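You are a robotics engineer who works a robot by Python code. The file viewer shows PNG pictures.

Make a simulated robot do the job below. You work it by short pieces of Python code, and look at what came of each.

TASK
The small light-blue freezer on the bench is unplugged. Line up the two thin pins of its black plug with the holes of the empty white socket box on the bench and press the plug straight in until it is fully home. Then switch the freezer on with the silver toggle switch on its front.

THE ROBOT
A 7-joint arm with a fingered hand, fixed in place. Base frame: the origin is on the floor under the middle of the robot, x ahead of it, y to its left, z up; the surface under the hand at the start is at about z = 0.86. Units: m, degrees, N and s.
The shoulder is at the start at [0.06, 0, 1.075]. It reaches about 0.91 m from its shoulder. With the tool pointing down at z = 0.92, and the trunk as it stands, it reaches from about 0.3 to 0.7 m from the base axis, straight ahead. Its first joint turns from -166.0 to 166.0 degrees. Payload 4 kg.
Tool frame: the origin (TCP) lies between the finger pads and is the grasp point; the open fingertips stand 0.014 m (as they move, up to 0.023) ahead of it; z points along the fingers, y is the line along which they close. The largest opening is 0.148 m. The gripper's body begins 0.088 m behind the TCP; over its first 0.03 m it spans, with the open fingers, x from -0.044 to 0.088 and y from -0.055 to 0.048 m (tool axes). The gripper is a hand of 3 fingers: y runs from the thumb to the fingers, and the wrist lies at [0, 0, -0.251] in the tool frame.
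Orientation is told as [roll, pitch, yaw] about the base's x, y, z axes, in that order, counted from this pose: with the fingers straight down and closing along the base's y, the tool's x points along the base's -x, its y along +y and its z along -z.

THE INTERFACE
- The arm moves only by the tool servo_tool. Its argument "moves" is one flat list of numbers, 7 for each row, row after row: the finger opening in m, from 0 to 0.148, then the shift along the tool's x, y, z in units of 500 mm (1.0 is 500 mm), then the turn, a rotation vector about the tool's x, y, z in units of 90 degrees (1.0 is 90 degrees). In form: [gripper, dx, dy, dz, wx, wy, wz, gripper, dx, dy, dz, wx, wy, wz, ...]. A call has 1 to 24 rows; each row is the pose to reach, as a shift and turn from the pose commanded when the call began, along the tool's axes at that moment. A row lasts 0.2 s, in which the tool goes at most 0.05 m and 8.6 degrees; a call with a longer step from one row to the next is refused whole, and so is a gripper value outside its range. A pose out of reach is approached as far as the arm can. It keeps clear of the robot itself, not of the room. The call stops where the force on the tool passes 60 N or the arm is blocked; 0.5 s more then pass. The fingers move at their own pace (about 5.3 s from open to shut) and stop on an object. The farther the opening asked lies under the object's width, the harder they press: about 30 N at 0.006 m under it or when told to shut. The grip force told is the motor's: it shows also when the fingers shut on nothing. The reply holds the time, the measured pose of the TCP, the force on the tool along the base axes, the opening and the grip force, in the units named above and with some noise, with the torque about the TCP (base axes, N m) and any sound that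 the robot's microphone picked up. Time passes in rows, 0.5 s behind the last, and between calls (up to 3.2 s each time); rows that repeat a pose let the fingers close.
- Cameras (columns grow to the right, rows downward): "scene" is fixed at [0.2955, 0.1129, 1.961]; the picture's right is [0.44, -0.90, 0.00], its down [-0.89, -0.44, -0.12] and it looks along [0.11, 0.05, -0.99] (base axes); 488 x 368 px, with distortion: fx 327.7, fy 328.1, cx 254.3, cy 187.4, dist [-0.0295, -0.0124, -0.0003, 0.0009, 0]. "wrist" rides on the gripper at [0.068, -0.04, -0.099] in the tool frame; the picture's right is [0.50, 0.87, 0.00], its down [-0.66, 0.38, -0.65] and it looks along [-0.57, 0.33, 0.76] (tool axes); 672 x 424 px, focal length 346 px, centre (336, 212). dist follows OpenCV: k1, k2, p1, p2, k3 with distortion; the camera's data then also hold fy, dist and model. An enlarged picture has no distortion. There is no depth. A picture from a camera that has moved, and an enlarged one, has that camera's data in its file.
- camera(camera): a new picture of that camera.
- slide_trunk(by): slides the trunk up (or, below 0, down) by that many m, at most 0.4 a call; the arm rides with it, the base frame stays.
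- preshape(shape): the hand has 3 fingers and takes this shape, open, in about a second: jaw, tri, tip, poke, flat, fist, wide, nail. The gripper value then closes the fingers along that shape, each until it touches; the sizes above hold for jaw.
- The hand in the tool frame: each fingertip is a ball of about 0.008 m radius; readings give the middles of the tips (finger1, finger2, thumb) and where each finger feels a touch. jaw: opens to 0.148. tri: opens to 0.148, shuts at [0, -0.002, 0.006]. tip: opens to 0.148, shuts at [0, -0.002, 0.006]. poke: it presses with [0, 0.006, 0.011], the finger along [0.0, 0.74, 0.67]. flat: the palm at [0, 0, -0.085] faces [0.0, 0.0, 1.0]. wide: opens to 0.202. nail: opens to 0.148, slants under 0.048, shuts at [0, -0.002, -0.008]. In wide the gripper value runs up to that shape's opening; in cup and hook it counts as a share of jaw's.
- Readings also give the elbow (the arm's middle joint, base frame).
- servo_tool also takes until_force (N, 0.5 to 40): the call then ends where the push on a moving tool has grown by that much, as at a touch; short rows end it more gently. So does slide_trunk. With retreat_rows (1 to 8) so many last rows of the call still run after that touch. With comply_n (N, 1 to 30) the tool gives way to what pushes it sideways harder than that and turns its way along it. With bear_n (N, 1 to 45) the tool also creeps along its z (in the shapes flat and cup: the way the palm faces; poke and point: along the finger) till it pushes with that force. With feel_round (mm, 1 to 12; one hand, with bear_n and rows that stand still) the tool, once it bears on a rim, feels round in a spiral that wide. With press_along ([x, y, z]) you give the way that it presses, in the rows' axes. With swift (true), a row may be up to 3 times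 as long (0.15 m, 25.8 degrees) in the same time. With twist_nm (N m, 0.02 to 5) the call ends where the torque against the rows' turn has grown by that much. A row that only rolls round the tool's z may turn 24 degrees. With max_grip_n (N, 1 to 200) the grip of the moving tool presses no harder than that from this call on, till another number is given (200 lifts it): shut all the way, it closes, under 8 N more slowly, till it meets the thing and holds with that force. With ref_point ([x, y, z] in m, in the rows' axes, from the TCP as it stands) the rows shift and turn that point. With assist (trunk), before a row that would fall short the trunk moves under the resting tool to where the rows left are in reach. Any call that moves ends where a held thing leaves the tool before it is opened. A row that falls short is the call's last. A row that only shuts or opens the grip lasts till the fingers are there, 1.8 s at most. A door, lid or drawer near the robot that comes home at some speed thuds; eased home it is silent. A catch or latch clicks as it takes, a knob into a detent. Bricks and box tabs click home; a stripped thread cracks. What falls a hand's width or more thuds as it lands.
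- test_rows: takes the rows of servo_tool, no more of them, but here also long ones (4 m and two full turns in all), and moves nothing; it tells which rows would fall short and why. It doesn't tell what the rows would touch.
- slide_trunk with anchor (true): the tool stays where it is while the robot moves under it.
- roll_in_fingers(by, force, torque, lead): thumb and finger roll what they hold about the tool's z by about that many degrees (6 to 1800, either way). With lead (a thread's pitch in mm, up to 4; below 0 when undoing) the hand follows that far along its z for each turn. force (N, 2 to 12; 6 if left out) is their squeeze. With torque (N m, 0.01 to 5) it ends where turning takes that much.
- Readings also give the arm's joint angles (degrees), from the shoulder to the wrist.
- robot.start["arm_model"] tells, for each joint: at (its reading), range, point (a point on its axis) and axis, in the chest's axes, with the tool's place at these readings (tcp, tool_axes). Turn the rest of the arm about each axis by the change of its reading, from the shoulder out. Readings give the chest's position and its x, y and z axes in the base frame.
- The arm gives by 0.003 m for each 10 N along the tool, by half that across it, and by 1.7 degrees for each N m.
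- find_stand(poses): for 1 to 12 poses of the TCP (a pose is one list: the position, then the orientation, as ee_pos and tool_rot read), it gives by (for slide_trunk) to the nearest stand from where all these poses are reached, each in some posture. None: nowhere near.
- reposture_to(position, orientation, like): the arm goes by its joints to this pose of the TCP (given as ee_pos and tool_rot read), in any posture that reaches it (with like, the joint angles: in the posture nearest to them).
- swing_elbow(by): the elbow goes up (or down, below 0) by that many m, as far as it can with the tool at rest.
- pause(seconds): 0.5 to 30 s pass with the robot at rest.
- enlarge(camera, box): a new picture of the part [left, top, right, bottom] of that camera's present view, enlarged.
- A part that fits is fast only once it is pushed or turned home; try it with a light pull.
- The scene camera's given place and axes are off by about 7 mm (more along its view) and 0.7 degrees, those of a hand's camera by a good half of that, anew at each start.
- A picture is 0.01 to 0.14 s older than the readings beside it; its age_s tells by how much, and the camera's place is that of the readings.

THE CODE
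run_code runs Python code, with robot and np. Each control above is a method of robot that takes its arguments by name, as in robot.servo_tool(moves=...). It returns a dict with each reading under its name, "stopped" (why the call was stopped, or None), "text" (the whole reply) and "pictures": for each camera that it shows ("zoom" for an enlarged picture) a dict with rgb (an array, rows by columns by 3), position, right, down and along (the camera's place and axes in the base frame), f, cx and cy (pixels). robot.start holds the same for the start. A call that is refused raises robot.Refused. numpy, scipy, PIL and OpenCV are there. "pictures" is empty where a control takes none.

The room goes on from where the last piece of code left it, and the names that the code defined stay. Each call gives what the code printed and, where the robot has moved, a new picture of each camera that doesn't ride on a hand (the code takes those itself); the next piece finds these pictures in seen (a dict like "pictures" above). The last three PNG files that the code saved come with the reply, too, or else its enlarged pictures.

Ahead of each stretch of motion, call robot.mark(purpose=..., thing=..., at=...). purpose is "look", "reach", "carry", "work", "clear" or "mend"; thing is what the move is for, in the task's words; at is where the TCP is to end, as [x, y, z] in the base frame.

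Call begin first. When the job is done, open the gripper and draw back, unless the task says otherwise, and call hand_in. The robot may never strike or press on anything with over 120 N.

Request:
begin()

```text
The code runs in /workdir/runs/start0.
time_s: 0.0
ee_pos: [0.2774, 0.1665, 1.2048]
tool_rot: [0.0, 0.0, 0.1]
force: [0.3, -0.1, -0.2]
moment: [0.02, -0.02, 0.0]
gripper_width: 0.1477
gripper_force: 0.1
shape: jaw
fingertips: [[0.0712, 0.041, 0.005], [-0.0705, 0.0413, 0.0055], [0.0001, -0.0822, 0.0066]]
joint angles: [-35.0, -14.4, 1.9, 102.9, 0.5, 91.5, -53.1]
elbow: [0.0207, -0.027, 1.4116]
trunk travel left (down, up): [-0.51, 0.08]
chest position: [-0.0013, -0.0004, 1.0745]
chest axes: [[1.0, 0.0, 0.0], [0.0, 1.0, -0.0001], [0.0, 0.0001, 1.0]]
at 0 s; pictures: scene
```

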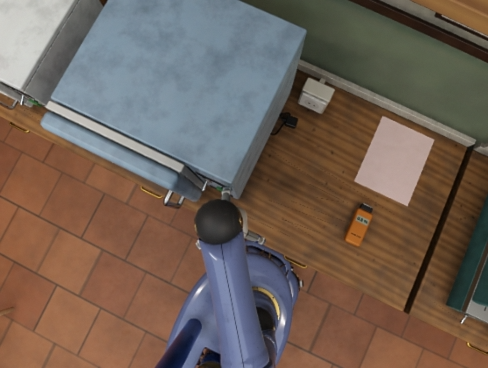

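```python
from PIL import Image
import json
print({k:v for k,v in robot.start.items() if k not in('pictures',)})
def save(p,name,s=1):
    im=Image.fromarray(np.asarray(p['rgb']).astype('uint8'))
    if s!=1: im=im.resize((int(im.width*s),int(im.height*s)),Image.LANCZOS)
    im.save(name)
def meta(p): return {k:v for k,v in p.items() if k!='rgb'}
r=robot.enlarge(camera='scene',box=[260,60,350,150]); z1=r['pictures']['zoom']; save(z1,'z1.png'); print(meta(z1), z1['rgb'].shape)
r=robot.enlarge(camera='scene',box=[150,140,270,230]); z2=r['pictures']['zoom']; save(z2,'z2.png')
r=robot.camera(camera='wrist'); w0=r['pictures']['wrist']; save(w0,'w0.png'); print(meta(w0))
```

```text
{'stopped': None, 'text': 'time_s: 0.0\nee_pos: [0.2774, 0.1665, 1.2048]\ntool_rot: [0.0, 0.0, 0.1]\nforce: [0.3, -0.1, -0.2]\nmoment: [0.02, -0.02, 0.0]\ngripper_width: 0.1477\ngripper_force: 0.1\nshape: jaw\nfingertips: [[0.0712, 0.041, 0.005], [-0.0705, 0.0413, 0.0055], [0.0001, -0.0822, 0.0066]]\njoint angles: [-35.0, -14.4, 1.9, 102.9, 0.5, 91.5, -53.1]\nelbow: [0.0207, -0.027, 1.4116]\ntrunk travel left (down, up): [-0.51, 0.08]\nchest position: [-0.0013, -0.0004, 1.0745]\nchest axes: [[1.0, 0.0, 0.0], [0.0, 1.0, -0.0001], [0.0, 0.0001, 1.0]]', 'time_s': 0.0, 'ee_pos': [0.2774, 0.1665, 1.2048], 'tool_rot': [0.0, 0.0, 0.1], 'force': [0.3, -0.1, -0.2], 'moment': [0.02, -0.02, 0.0], 'gripper_width': 0.1477, 'gripper_force': 0.1, 'shape': 'jaw', 'fingertips': [[0.0712, 0.041, 0.005], [-0.0705, 0.0413, 0.0055], [0.0001, -0.0822, 0.0066]], 'joint angles': [-35.0, -14.4, 1.9, 102.9, 0.5, 91.5, -53.1], 'elbow': [0.0207, -0.027, 1.4116], 'trunk travel left (down, up)': [-0.51, 0.08], 'chest position': [-0.0013, -0.0004, 1.0745], 'chest axes': [[1.0, 0.0, 0.0], [0.0, 1.0, -0.0001], [0.0, 0.0001, 1.0]],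 'arm_model': {'at': [-35.03, -14.38, 1.88, 102.89, 0.47, 91.47, -53.14], 'range': [[-164.0, 164.0], [-84.0, 118.0], [-147.0, 147.0], [2.0, 147.0], [-164.0, 164.0], [-115.0, 115.0], [-172.0, 172.0]], 'point': [[0.06, -0.0001, -0.1617], [0.06, -0.0001, 0.0002], [0.0395, -0.0145, 0.098], [0.0199, -0.0268, 0.3353], [0.1017, 0.0349, 0.3745], [0.2776, 0.1668, 0.3801], [0.2776, 0.1668, 0.3101]], 'axis': [[0.0, 0.0001, -1.0], [-0.574, 0.8188, 0.0001], [-0.2033, -0.1426, 0.9687], [-0.5998, 0.8001, -0.0081], [0.7998, 0.5998, 0.0257], [-0.6, 0.8, 0.0002], [0.0, 0.0002, -1.0]], 'slides': [False, False, False, False, False, False, False], 'tcp': [0.2776, 0.1669, 0.1295], 'tool_axes': [[-1.0, -0.0001, 0.0], [-0.0001, 1.0, 0.0002], [0.0, 0.0002, -1.0]]}}
{'position': array([0.2955, 0.1129, 1.961 ]), 'right': array([ 0.4383, -0.8988,  0.    ]), 'down': array([-0.8922, -0.4351, -0.1208]), 'along': array([ 0.1086,  0.0529, -0.9927]), 'f': 1344.8, 'cx': 34.6, 'cy': 525.7, 'age_s': 0.023} (372, 488, 3)
{'position': array([0.2084, 0.1271, 1.3035]), 'right': array([-5.010e-01,  8.655e-01,  6.000e-04]), 'down': array([0.6538, 0.378 , 0.6554]), 'along': array([ 0.567 ,  0.3288, -0.7552]), 'f': 345.7, 'cx': 336.0, 'cy': 212.0, 'age_s': 0.029}
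at 0 s; pictures: z1.png, z2.png, w0.png
```

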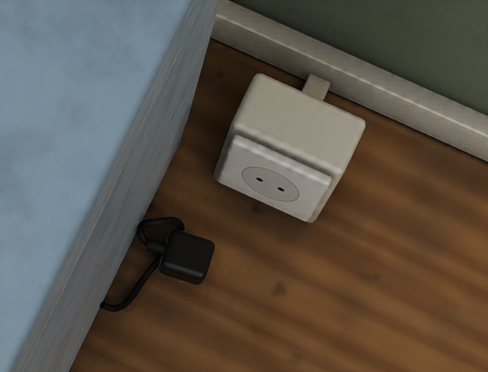

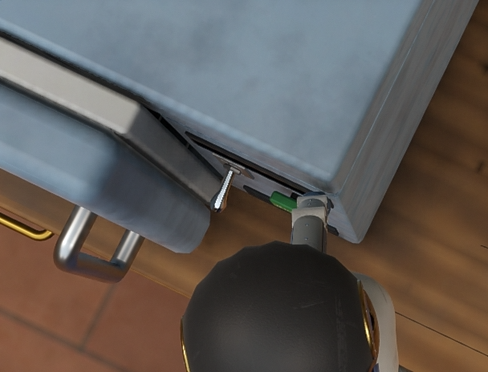

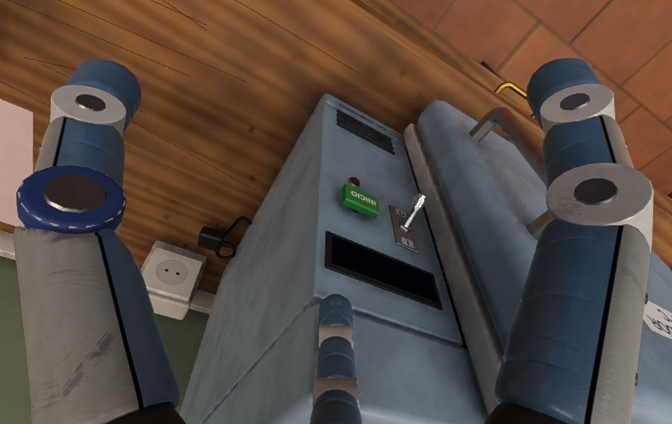

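```python
r=robot.enlarge(camera='wrist',box=[130,200,270,330]); wz1=r['pictures']['zoom']; save(wz1,'wz1.png',1.5); print(meta(wz1), wz1['rgb'].shape)
r=robot.enlarge(camera='wrist',box=[325,160,455,270]); wz2=r['pictures']['zoom']; save(wz2,'wz2.png',1.5); print(meta(wz2), wz2['rgb'].shape)
r=robot.enlarge(camera='scene',box=[262,70,342,140]); z3=r['pictures']['zoom']; save(z3,'z3.png',2); print(meta(z3), z3['rgb'].shape)
```

```text
{'position': array([0.2084, 0.1271, 1.3035]), 'right': array([-5.010e-01,  8.655e-01,  6.000e-04]), 'down': array([0.6538, 0.378 , 0.6554]), 'along': array([ 0.567 ,  0.3288, -0.7552]), 'f': 1127.6, 'cx': 779.6, 'cy': 39.1, 'age_s': 0.029} (424, 672, 3)
{'position': array([0.2084, 0.1271, 1.3035]), 'right': array([-5.010e-01,  8.655e-01,  6.000e-04]), 'down': array([0.6538, 0.378 , 0.6554]), 'along': array([ 0.567 ,  0.3288, -0.7552]), 'f': 1332.6, 'cx': 127.9, 'cy': 200.4, 'age_s': 0.029} (424, 672, 3)
{'position': array([0.2955, 0.1129, 1.961 ]), 'right': array([ 0.4383, -0.8988,  0.    ]), 'down': array([-0.8922, -0.4351, -0.1208]), 'along': array([ 0.1086,  0.0529, -0.9927]), 'f': 1730.5, 'cx': -9.2, 'cy': 622.6, 'age_s': 0.023} (372, 488, 3)
at 0 s; pictures: wz1.png, wz2.png, z3.png
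```

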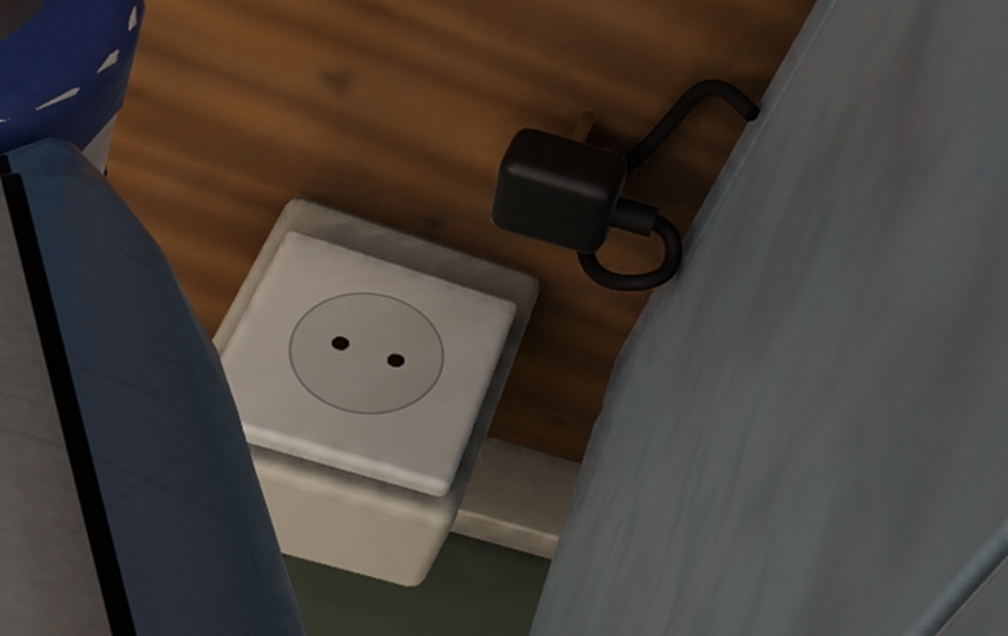

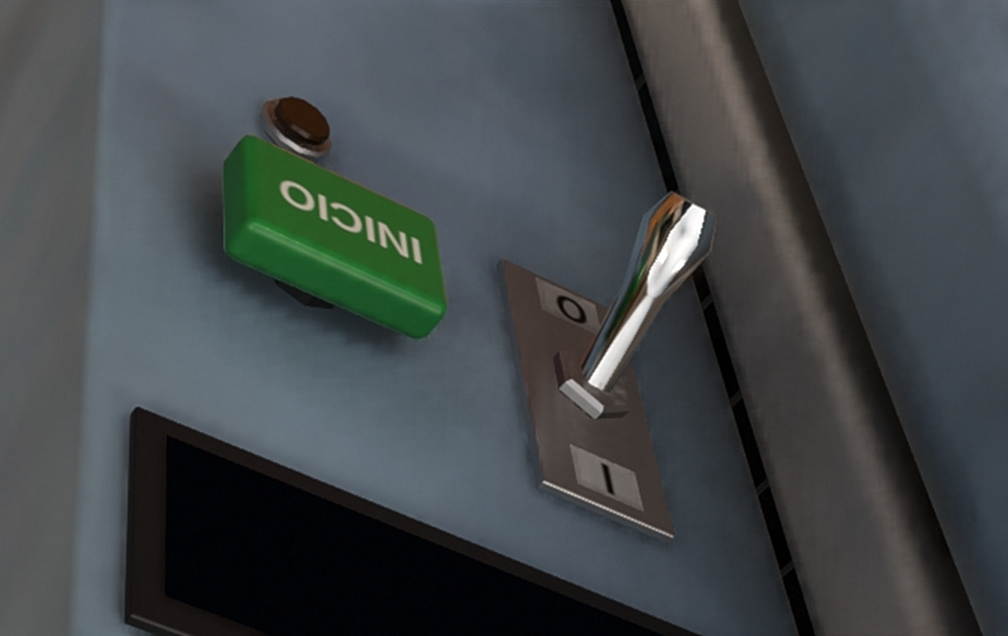

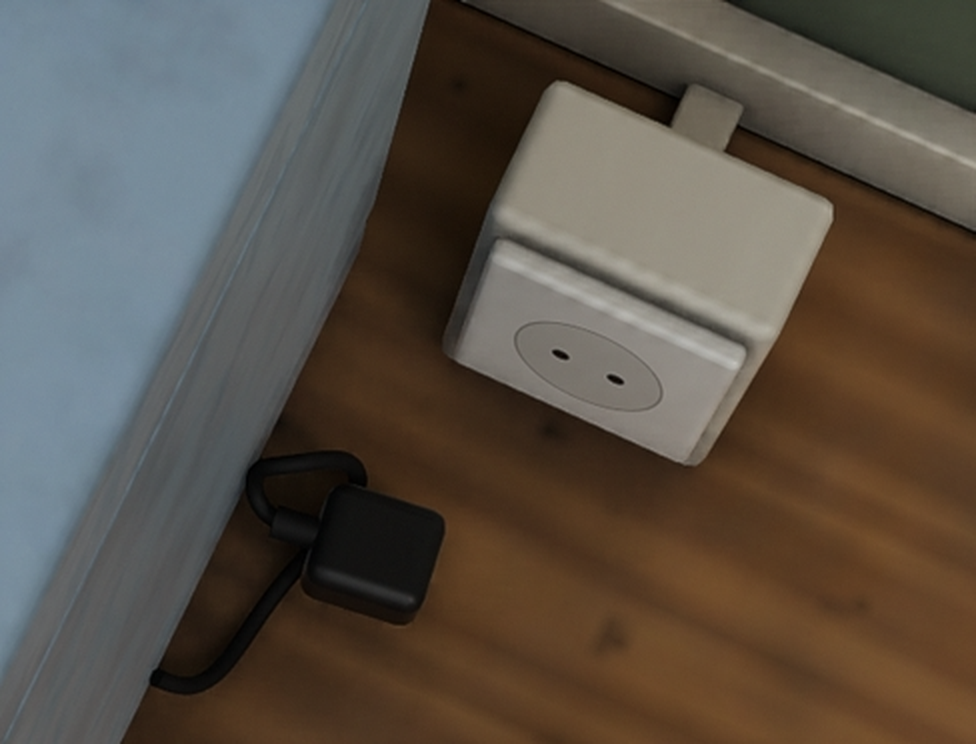

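```python
np.set_printoptions(precision=4,suppress=True)
def ray(p,u,v,s=1):
    u=u/s;v=v/s
    d=np.array(p['along'])+np.array(p['right'])*(u-p['cx'])/p['f']+np.array(p['down'])*(v-p['cy'])/p['f']
    return np.array(p['position'],float),d/np.linalg.norm(d)
def tri(*rs):
    A=np.zeros((3,3));b=np.zeros(3)
    for o,d in rs:
        M=np.eye(3)-np.outer(d,d);A+=M;b+=M@o
    x=np.linalg.solve(A,b)
    return x,[round(float(np.linalg.norm(np.cross(x-o,d))),4) for o,d in rs]
def atz(r,z):
    o,d=r;return o+d*(z-o[2])/d[2]
def proj(p,X,s=1):
    q=np.array(X)-np.array(p['position'])
    z=q@np.array(p['along'])
    return np.array([p['cx']+p['f']*(q@np.array(p['right']))/z,p['cy']+p['f']*(q@np.array(p['down']))/z])*s
pairs={'holeL(+y)':((396,360),(560,354)),'holeR':((341,343),(615,379)),
'plate top +y':((444,492),(497,243)),'plate bot +y':((516,305),(455,360)),'plate bot -y':((290,233),(688,462)),
'box top back +y':((417,586),(557,82)),
'cord in':((753,112),(155,678)),'relief end':((655,220),(275,522)),'plug top ctr':((550,203),(378,540))}
for k,(a,b) in pairs.items():
    print(k,*tri(ray(wz1,*a,1.5),ray(z3,*b,2)))
print('toggle tip',*tri(ray(wz2,685,215,1.5),ray(z2,218,207)))
print('toggle base',*tri(ray(wz2,597,385,1.5),ray(z2,234,171)))
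r=robot.enlarge(camera='wrist',box=[190,208,260,266]); wz3=r['pictures']['zoom']; 
im=np.asarray(wz3['rgb']).astype(float); Image.fromarray((255*(im/255)**0.55).astype('uint8')).resize((1344,848),Image.LANCZOS).save('wz3.png'); print(meta(wz3))
r=robot.enlarge(camera='scene',box=[266,104,306,140]); z4=r['pictures']['zoom']; 
im=np.asarray(z4['rgb']).astype(float); Image.fromarray((255*(im/255)**0.55).astype('uint8')).resize((976,744),Image.LANCZOS).save('z4.png'); print(meta(z4))
```

```text
holeL(+y) [0.7345 0.128  0.9353] [0.0006, 0.0006]
holeR [0.7347 0.1096 0.9353] [0.0005, 0.0005]
plate top +y [0.741  0.1585 0.9739] [0.0008, 0.0008]
plate bot +y [0.7339 0.158  0.8982] [0.0005, 0.0005]
plate bot -y [0.736  0.0781 0.8978] [0.0005, 0.0005]
box top back +y [0.7914 0.1637 0.9802] [0.0004, 0.0004]
cord in [0.5969 0.198  0.9019] [0.0011, 0.0011]
relief end [0.6582 0.1862 0.9048] [0.0006, 0.0006]
plug top ctr [0.6667 0.1536 0.9059] [0.0014, 0.0014]
toggle tip [0.3261 0.2792 1.0794] [0.0019, 0.0019]
toggle base [0.3509 0.2788 1.0925] [0.0009, 0.0009]
{'position': array([0.2084, 0.1271, 1.3035]), 'right': array([-0.501 ,  0.8655,  0.0006]), 'down': array([0.6538, 0.378 , 0.6554]), 'along': array([ 0.567 ,  0.3288, -0.7552]), 'f': 2527.3, 'cx': 1147.4, 'cy': 29.2, 'age_s': 0.029}
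{'position': array([0.2955, 0.1129, 1.961 ]), 'right': array([ 0.4383, -0.8988,  0.    ]), 'down': array([-0.8922, -0.4351, -0.1208]), 'along': array([ 0.1086,  0.0529, -0.9927]), 'f': 3385.0, 'cx': -84.0, 'cy': 861.9, 'age_s': 0.023}
at 0 s; pictures: wz3.png, z4.png
```

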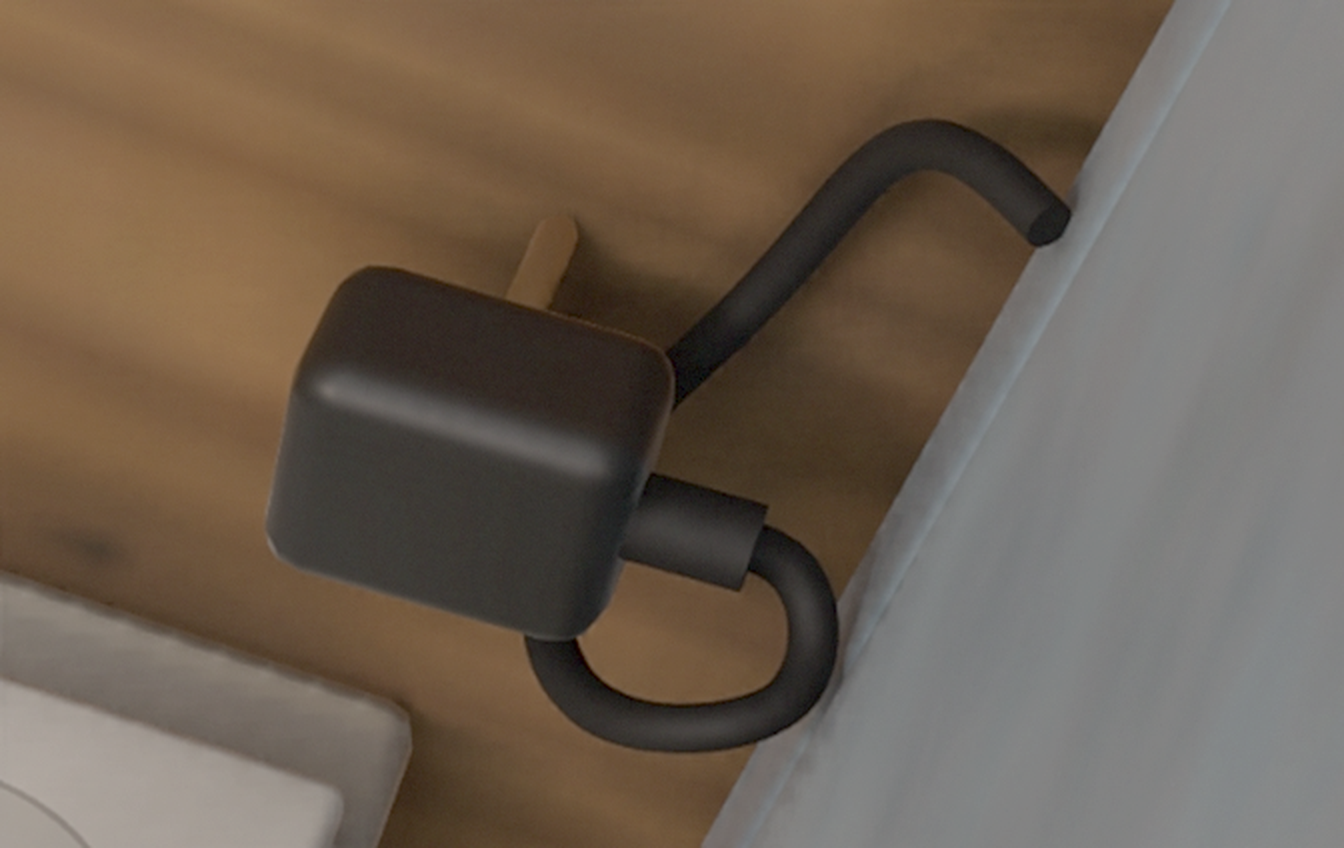

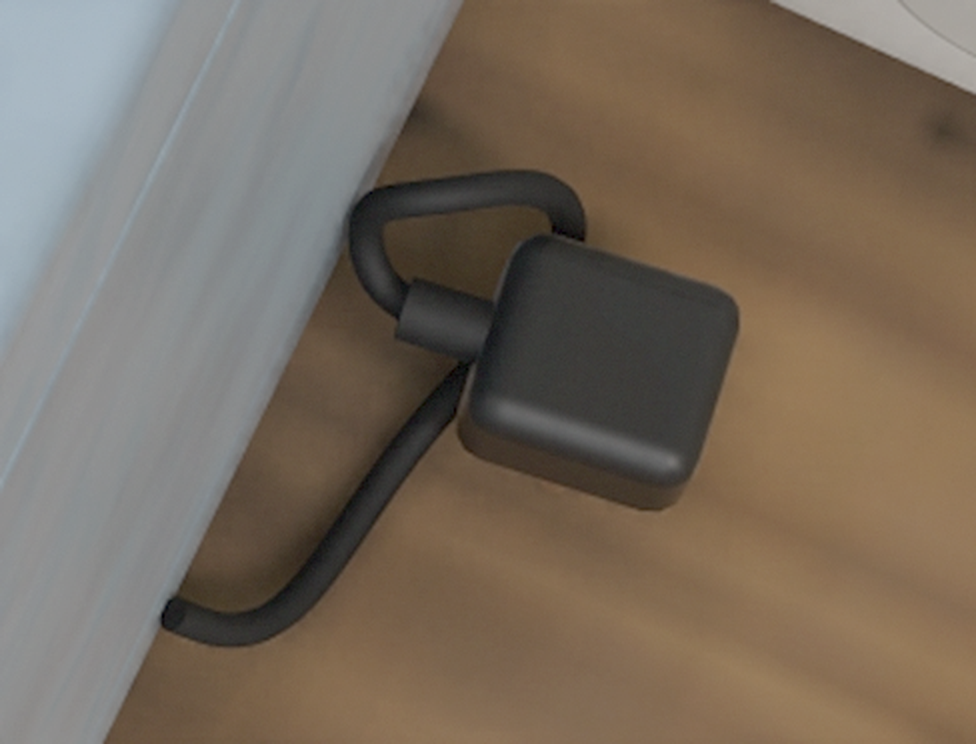

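```python
def gsave(p,name,s=2,g=0.6):
    im=np.asarray(p['rgb']).astype(float); I=Image.fromarray((255*(im/255)**g).astype('uint8'))
    I=I.resize((int(I.width*s),int(I.height*s)),Image.LANCZOS); I.save(name); return I
def zoom(cam,box,name=None,s=2,g=0.6):
    p=robot.enlarge(camera=cam,box=[int(b) for b in box])['pictures']['zoom']
    if name: gsave(p,name,s,g)
    return p
z5=zoom('scene',[170,10,370,220],'z5.png',2.5,0.8)
wz5=zoom('wrist',[130,70,480,424],'wz5.png',2,0.7)
z6=zoom('scene',[160,170,320,330],'z6.png',2,0.7)
```

```text
at 0 s; pictures: z5.png, wz5.png, z6.png
```

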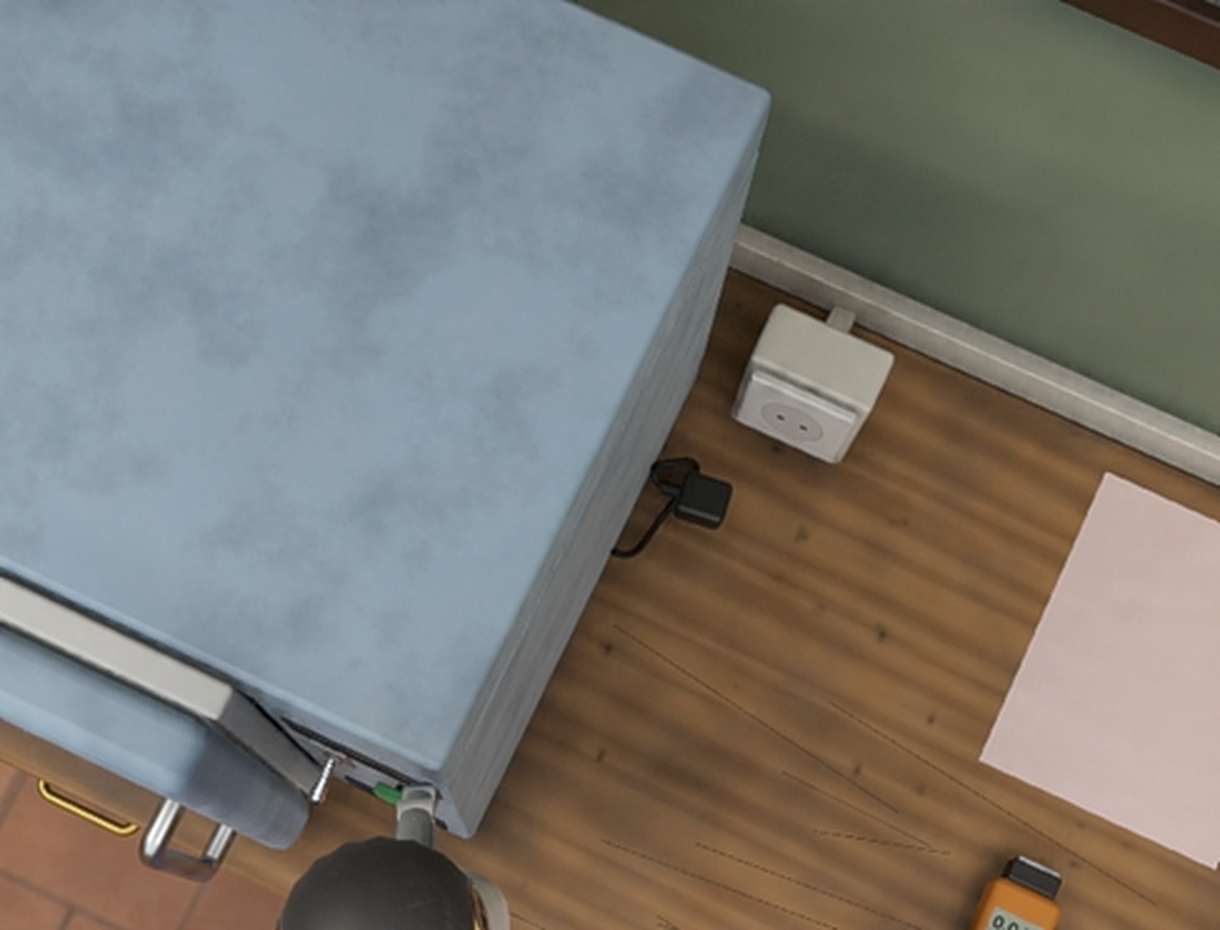

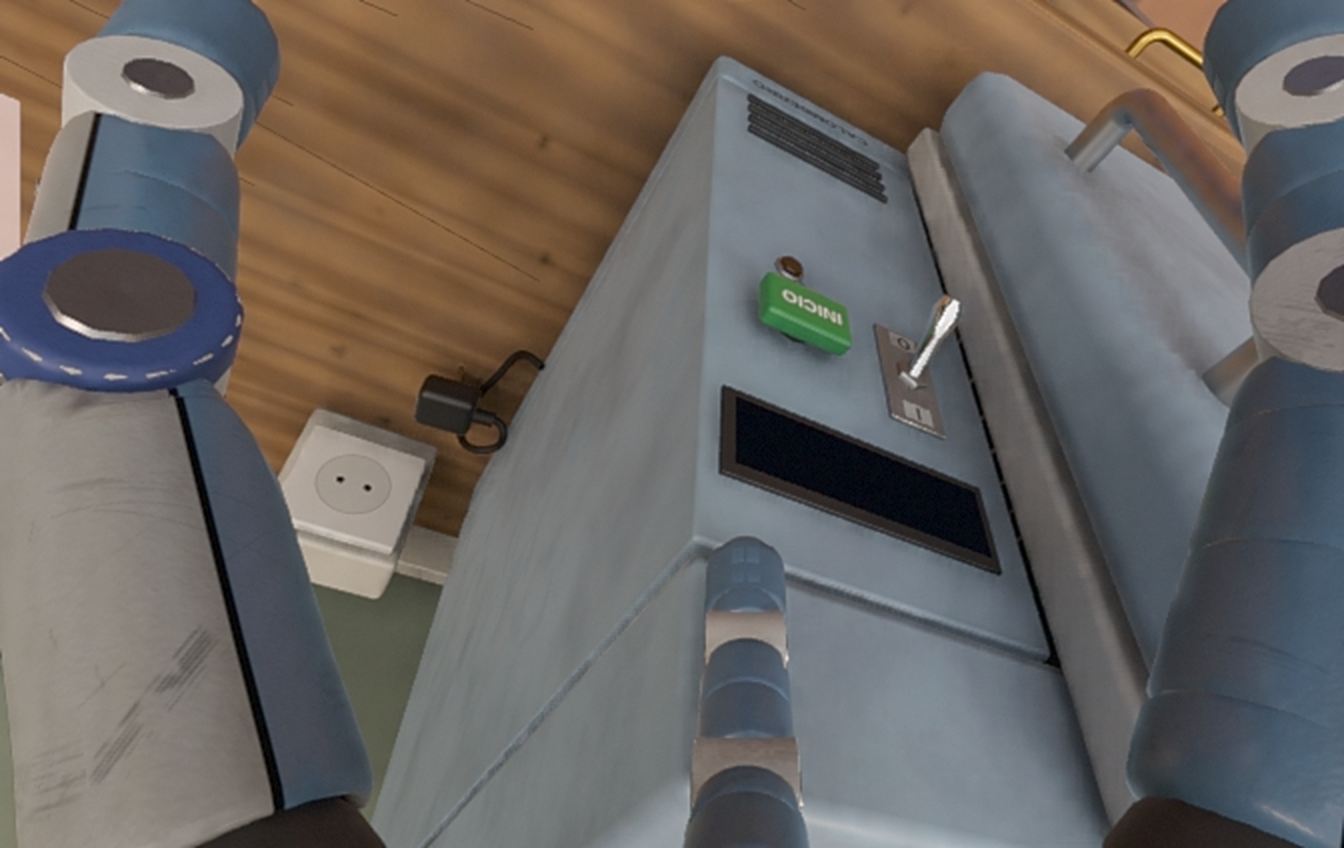

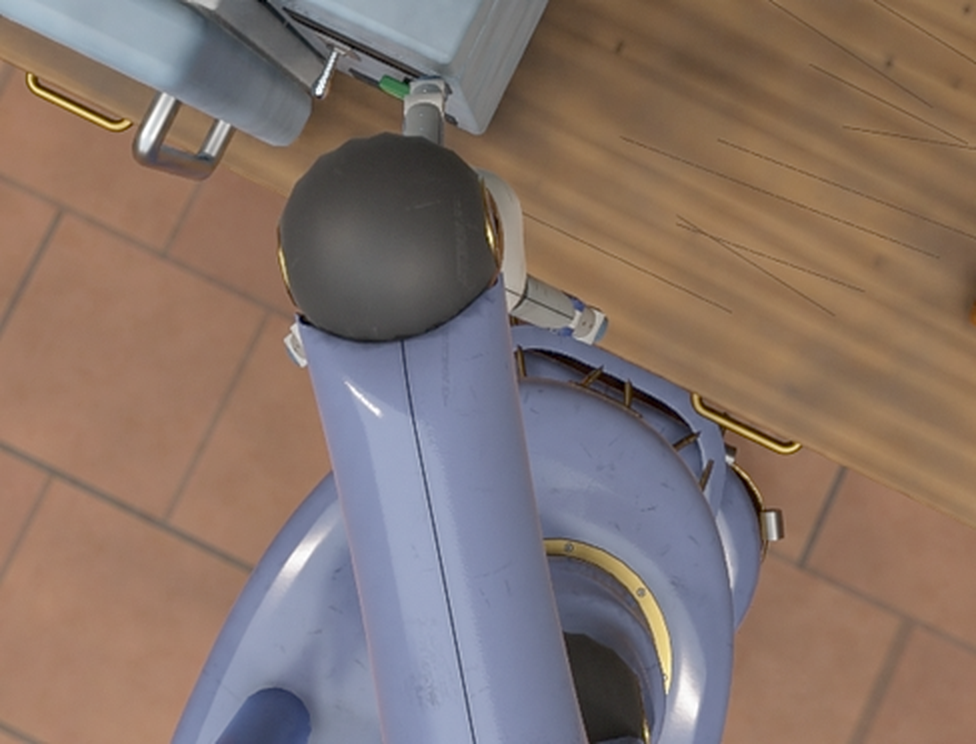

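```python
print('front bottom corner',*tri(ray(wz5,722,58,2),ray(z5,468,836,2.5)))
print('back bottom corner',*tri(ray(wz1,622,348,1.5),ray(z3,362,245,2)))
print('scratch end',*tri(ray(wz5,537,280,2),ray(z5,615,626,2.5)))
print('knot',*tri(ray(wz5,545,259,2),ray(z5,608,648,2.5)))
print('knot2',*tri(ray(wz5,541,141,2),ray(z5,601,755,2.5)))
print('knot3',*tri(ray(wz1,336,80,1.5),ray(z3,612,635,2)))
print('knot4',*tri(ray(wz1,432,222,1.5),ray(z3,549,431,2)))
print('paper',*tri(ray(wz5,19,99,2),ray(z5,980,760,2.5)))
print('box bottom -y',*tri(ray(wz1,295,200,1.5),ray(z3,698,464,2)))
print('box bottom +y',*tri(ray(wz1,538,283,1.5),ray(z3,445,350,2)))
for z in (1.2,1.25,1.28,1.3): print(z,atz(ray(z5,769,95,2.5),z),atz(ray(z5,440,770,2.5),z))
from scipy.spatial.transform import Rotation as Rot
from scipy.optimize import least_squares
import cv2
# silhouette points of the plug body
sw=[(375,266),(450,285),(520,303),(600,327),(655,346),(674,385),(655,470),(622,560),(600,622),(560,640),(500,628),(400,600),(300,572),(267,530),(278,460),(295,375),(318,325),(345,280)]
ss=[(545,236),(600,248),(660,268),(720,288),(739,320),(720,390),(700,455),(680,495),(650,510),(590,494),(520,472),(470,452),(458,425),(474,365),(495,305),(515,255)]
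def sd_box(P,h,r):
    q=np.abs(P)-(h-r); return np.linalg.norm(np.maximum(q,0),axis=-1)+np.minimum(q.max(-1),0)-r
def ray_box(o,d,c,R,h,r):
    t0=(c-o)@d; t=t0+np.linspace(-0.04,0.04,801)
    return sd_box((o+t[:,None]*d-c)@R,h,r).min()
rays=[ray(wz3,*a,2) for a in sw]+[ray(z4,*a,2) for a in ss]
def res(x):
    R=Rot.from_rotvec(x[3:6]).as_matrix()
    out=[]
    for i,(o,d) in enumerate(rays):
        oo=o+(np.array([0,x[10],0]) if i>=len(sw) else 0)
        out.append(ray_box(oo,d,x[:3],R,x[6:9],x[9]))
    return np.array(out)*1000
s=least_squares(res,[0.666,0.154,0.893,0,0,0.17,0.018,0.018,0.012,0.005,0],x_scale=[.001]*3+[.03]*3+[.001]*5)
print(s.x,np.degrees(s.x[3:6]),np.abs(s.fun).max())
```

```text
front bottom corner [0.3557 0.2003 0.9008] [0.0013, 0.0013]
back bottom corner [0.7642 0.2026 0.8783] [0.0006, 0.0006]
scratch end [0.5521 0.1725 0.8762] [0.0013, 0.0013]
knot [0.5342 0.1704 0.876 ] [0.0008, 0.0008]
knot2 [0.4562 0.1389 0.8797] [0.0009, 0.0009]
knot3 [0.6829 0.0741 0.8723] [0.0006, 0.0006]
knot4 [0.7357 0.1207 0.8734] [0.0011, 0.0011]
paper [ 0.5822 -0.1219  0.8696] [0.0011, 0.0011]
box bottom -y [0.746  0.0738 0.8757] [0.0002, 0.0002]
box bottom +y [0.7441 0.1632 0.8776] [0.0005, 0.0005]
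1.2 [0.7908 0.2102 1.2   ] [0.3636 0.2057 1.2   ]
1.25 [0.7583 0.2038 1.25  ] [0.3591 0.1996 1.25  ]
1.28 [0.7388 0.1999 1.28  ] [0.3565 0.1959 1.28  ]
1.3 [0.7257 0.1974 1.3   ] [0.3547 0.1935 1.3   ]
[ 0.6626  0.1533  0.9034  0.0307  0.0833  0.147   0.0169  0.019   0.0123
  0.006  -0.001 ] [1.7601 4.7711 8.4222] 0.3905802046629322
at 0 s; pictures: none, as the robot has not moved
```

```python
from scipy.spatial.transform import Slerp
from scipy.interpolate import CubicSpline
R0=np.diag([-1.,1,-1])
def rpy2R(rpy): return Rot.from_euler('xyz',rpy,degrees=True).as_matrix()@R0
def R2rpy(R): return Rot.from_matrix(R@R0.T).as_euler('xyz',degrees=True)
def Rax(ax,deg): 
    ax=np.array(ax,float); return Rot.from_rotvec(ax/np.linalg.norm(ax)*np.radians(deg)).as_matrix()
AM=robot.start['arm_model']
def fk(q,chest):
    T=np.eye(4); pts=[]
    for i in range(7):
        p=np.array(AM['point'][i]); pts.append((T@np.r_[p,1])[:3]+chest)
        Ri=Rax(AM['axis'][i],q[i]-AM['at'][i]); Ti=np.eye(4); Ti[:3,:3]=Ri; Ti[:3,3]=p-Ri@p
        T=T@Ti
    return (T@np.r_[AM['tcp'],1])[:3]+chest, T[:3,:3]@np.array(AM['tool_axes']).T, np.array(pts)
class S: pass
st=S(); st.p=np.array([0.2774,0.1665,1.2048]); st.R=rpy2R([0,0,0.03]); st.g=0.148; st.last=robot.start
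def rows_of(poses):
    out=[]
    for g,p,R in poses:
        d=st.R.T@(np.array(p)-st.p)/0.5
        w=np.degrees(Rot.from_matrix(st.R.T@R).as_rotvec())/90
        out+= [float(g)]+[float(a) for a in d]+[float(a) for a in w]
    return out
def show(r):
    print(r['text'])
def run(poses,**kw):
    r=robot.servo_tool(moves=rows_of(poses),**kw); st.last=r
    if r['stopped'] or 'bear_n' in kw or 'comply_n' in kw:
        st.p=np.array(r['ee_pos']); st.R=rpy2R(r['tool_rot'])
    else:
        st.p=np.array(poses[-1][1],float); st.R=poses[-1][2]
    st.g=poses[-1][0]
    show(r); return r
def bez(ctrl,t):
    P=[np.array(c,float) for c in ctrl]
    while len(P)>1: P=[(1-t)*a+t*b for a,b in zip(P[:-1],P[1:])]
    return P[0]
def ease(u): return 0.5*u+0.5*(3*u*u-2*u**3)
def path(ctrl,R1,g,n,rot_span=(0,1)):
    ctrl=[st.p]+list(ctrl)
    ts=np.linspace(0,1,400); P=np.array([bez(ctrl,t) for t in ts]); L=np.r_[0,np.cumsum(np.linalg.norm(np.diff(P,axis=0),axis=1))]
    sl=Slerp([0,1],Rot.from_matrix([st.R,R1])); out=[]
    for i in range(1,n+1):
        u=ease(i/n); t=np.interp(u*L[-1],L,ts) if L[-1]>1e-9 else u
        v=np.clip((u-rot_span[0])/(rot_span[1]-rot_span[0]),0,1)
        out.append((g,bez(ctrl,t),sl(v).as_matrix()))
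    return out
def steps(poses):
    P=np.array([st.p]+[p for _,p,_ in poses]); Rs=[st.R]+[R for _,_,R in poses]
    return np.linalg.norm(np.diff(P,axis=0),axis=1).max(), max(np.degrees(Rot.from_matrix(a.T@b).magnitude()) for a,b in zip(Rs[:-1],Rs[1:]))
Rg=Rax([0,0,1],8)@Rax([1,0,0],9)@R0
print(Rg, R2rpy(Rg))
Ri=Rax([0,1,0],9)@np.array([[0,-1,0],[0,0,-1],[1,0,0]],float).T
print(Ri,R2rpy(Ri))
print(robot.test_rows(moves=rows_of([(0.1,[0.5,0.08,1.08],Rg),(0.06,[0.668,0.152,0.895],Rg),(0.04,[0.66,0.13,0.95],Rg),(0.04,[0.68,0.119,0.93],Ri),(0.04,[0.73,0.119,0.93],Ri)]))['text'])
PA=path([[0.27,0.07,1.2],[0.40,0.06,1.14],[0.51,0.085,1.07]],Rax([0,0,1],5)@Rax([1,0,0],6)@R0,0.10,12,(0.15,1))
print(steps(PA)); 
for g,p,R in PA: print(p, p+R@[-0.071,0.041,0.006])
```

```text
[[-0.9903 -0.1375 -0.0218]
 [-0.1392  0.9781  0.1549]
 [ 0.      0.1564 -0.9877]] [9. 0. 8.]
[[ 0.     -0.1564  0.9877]
 [-1.      0.      0.    ]
 [ 0.     -0.9877 -0.1564]] [-81.   0.  90.]
every row is in reach
fingertips at the last pose, as now bent (base frame): [[0.73, 0.048, 0.888], [0.73, 0.19, 0.888], [0.749, 0.119, 1.01]]
(np.float64(0.03300293936987144), np.float64(0.9493080012888035))
[0.2775 0.1502 1.2034] [0.3485 0.1912 1.1974]
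[0.2826 0.1293 1.1992] [0.3536 0.1704 1.1932]
[0.2962 0.1085 1.191 ] [0.3669 0.1499 1.1852]
[0.3178 0.0922 1.179 ] [0.3881 0.1344 1.1737]
[0.3443 0.0816 1.1648] [0.4142 0.1246 1.1599]
[0.3728 0.0758 1.1494] [0.4423 0.1196 1.1451]
[0.4017 0.0735 1.1336] [0.4707 0.118  1.1298]
[0.4296 0.0738 1.118 ] [0.4981 0.1191 1.1148]
[0.4553 0.0758 1.1033] [0.5234 0.1218 1.1005]
[0.4778 0.0788 1.0899] [0.5455 0.1254 1.0876]
[0.4963 0.0821 1.0786] [0.5637 0.1292 1.0766]
[0.51  0.085 1.07 ] [0.5771 0.1324 1.0683]
at 0 s; pictures: scene
```

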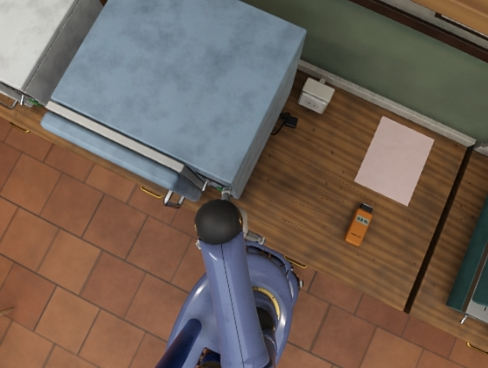

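```python
PA=path([[0.255,0.07,1.2],[0.40,0.06,1.14],[0.53,0.09,1.05]],Rax([0,0,1],5)@Rax([1,0,0],6)@R0,0.10,12,(0.15,1))
print(steps(PA))
robot.mark(purpose='reach',thing='black plug',at=[0.666,0.152,0.895])
r=run(PA); rA=r
wA=robot.camera(camera='wrist')['pictures']['wrist']; gsave(wA,'wA.png',2,0.7); print(meta(wA))
```

```text
(np.float64(0.036252561703864164), np.float64(0.9493080012888035))
time_s: 2.9
ee_pos: [0.5303, 0.0902, 1.0511]
tool_rot: [5.8, 0.1, 4.9]
force: [0.4, 1.1, 0.2]
moment: [0.01, 0.0, 0.01]
gripper_width: 0.0989
gripper_force: 0.0
shape: jaw
fingertips: [[0.0503, 0.0289, 0.0052], [-0.0502, 0.0292, 0.0063], [0.0, -0.058, 0.0063]]
joint angles: [-20.6, 22.7, -16.9, 87.4, 12.9, 71.3, -94.2]
elbow: [0.214, 0.0469, 1.3743]
joints allow a turn about the tool's z of: [300.0, -80.0]
trunk travel left (down, up): [-0.51, 0.08]
chest position: [-0.0014, -0.0005, 1.0745]
chest axes: [[1.0, 0.0, 0.0001], [0.0, 1.0, 0.0], [-0.0001, 0.0, 1.0]]
{'position': array([0.4669, 0.0357, 1.1455]), 'right': array([-0.5715,  0.8158,  0.0889]), 'down': array([0.628 , 0.365 , 0.6873]), 'along': array([ 0.5283,  0.4485, -0.721 ]), 'f': 345.7, 'cx': 336.0, 'cy': 212.0, 'age_s': 0.049}
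at 3 s; pictures: scene, wA.png
```

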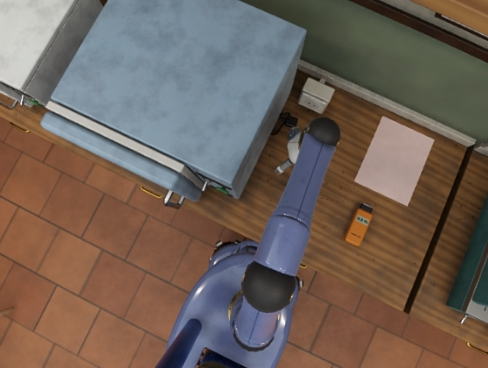

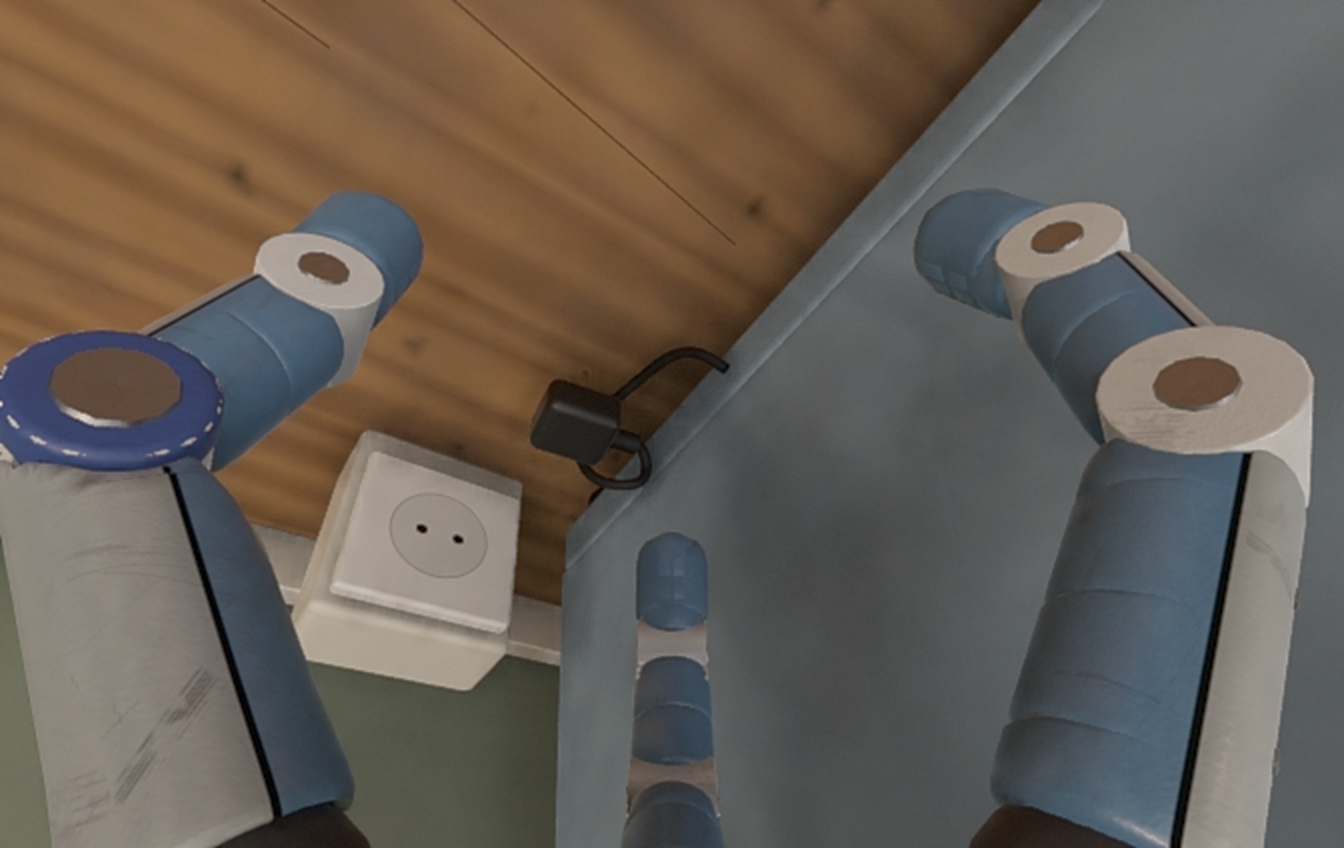

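```python
aP=zoom('wrist',[260,168,372,250],'aP.png',2,0.55)
aS=zoom('wrist',[140,208,280,350],'aS.png',2,0.8)
zT=zoom('scene',[190,160,250,206],'zT.png',2,0.7)
aH=zoom('wrist',[186,240,252,294])
```

```text
at 3 s; pictures: aP.png, aS.png, zT.png
```

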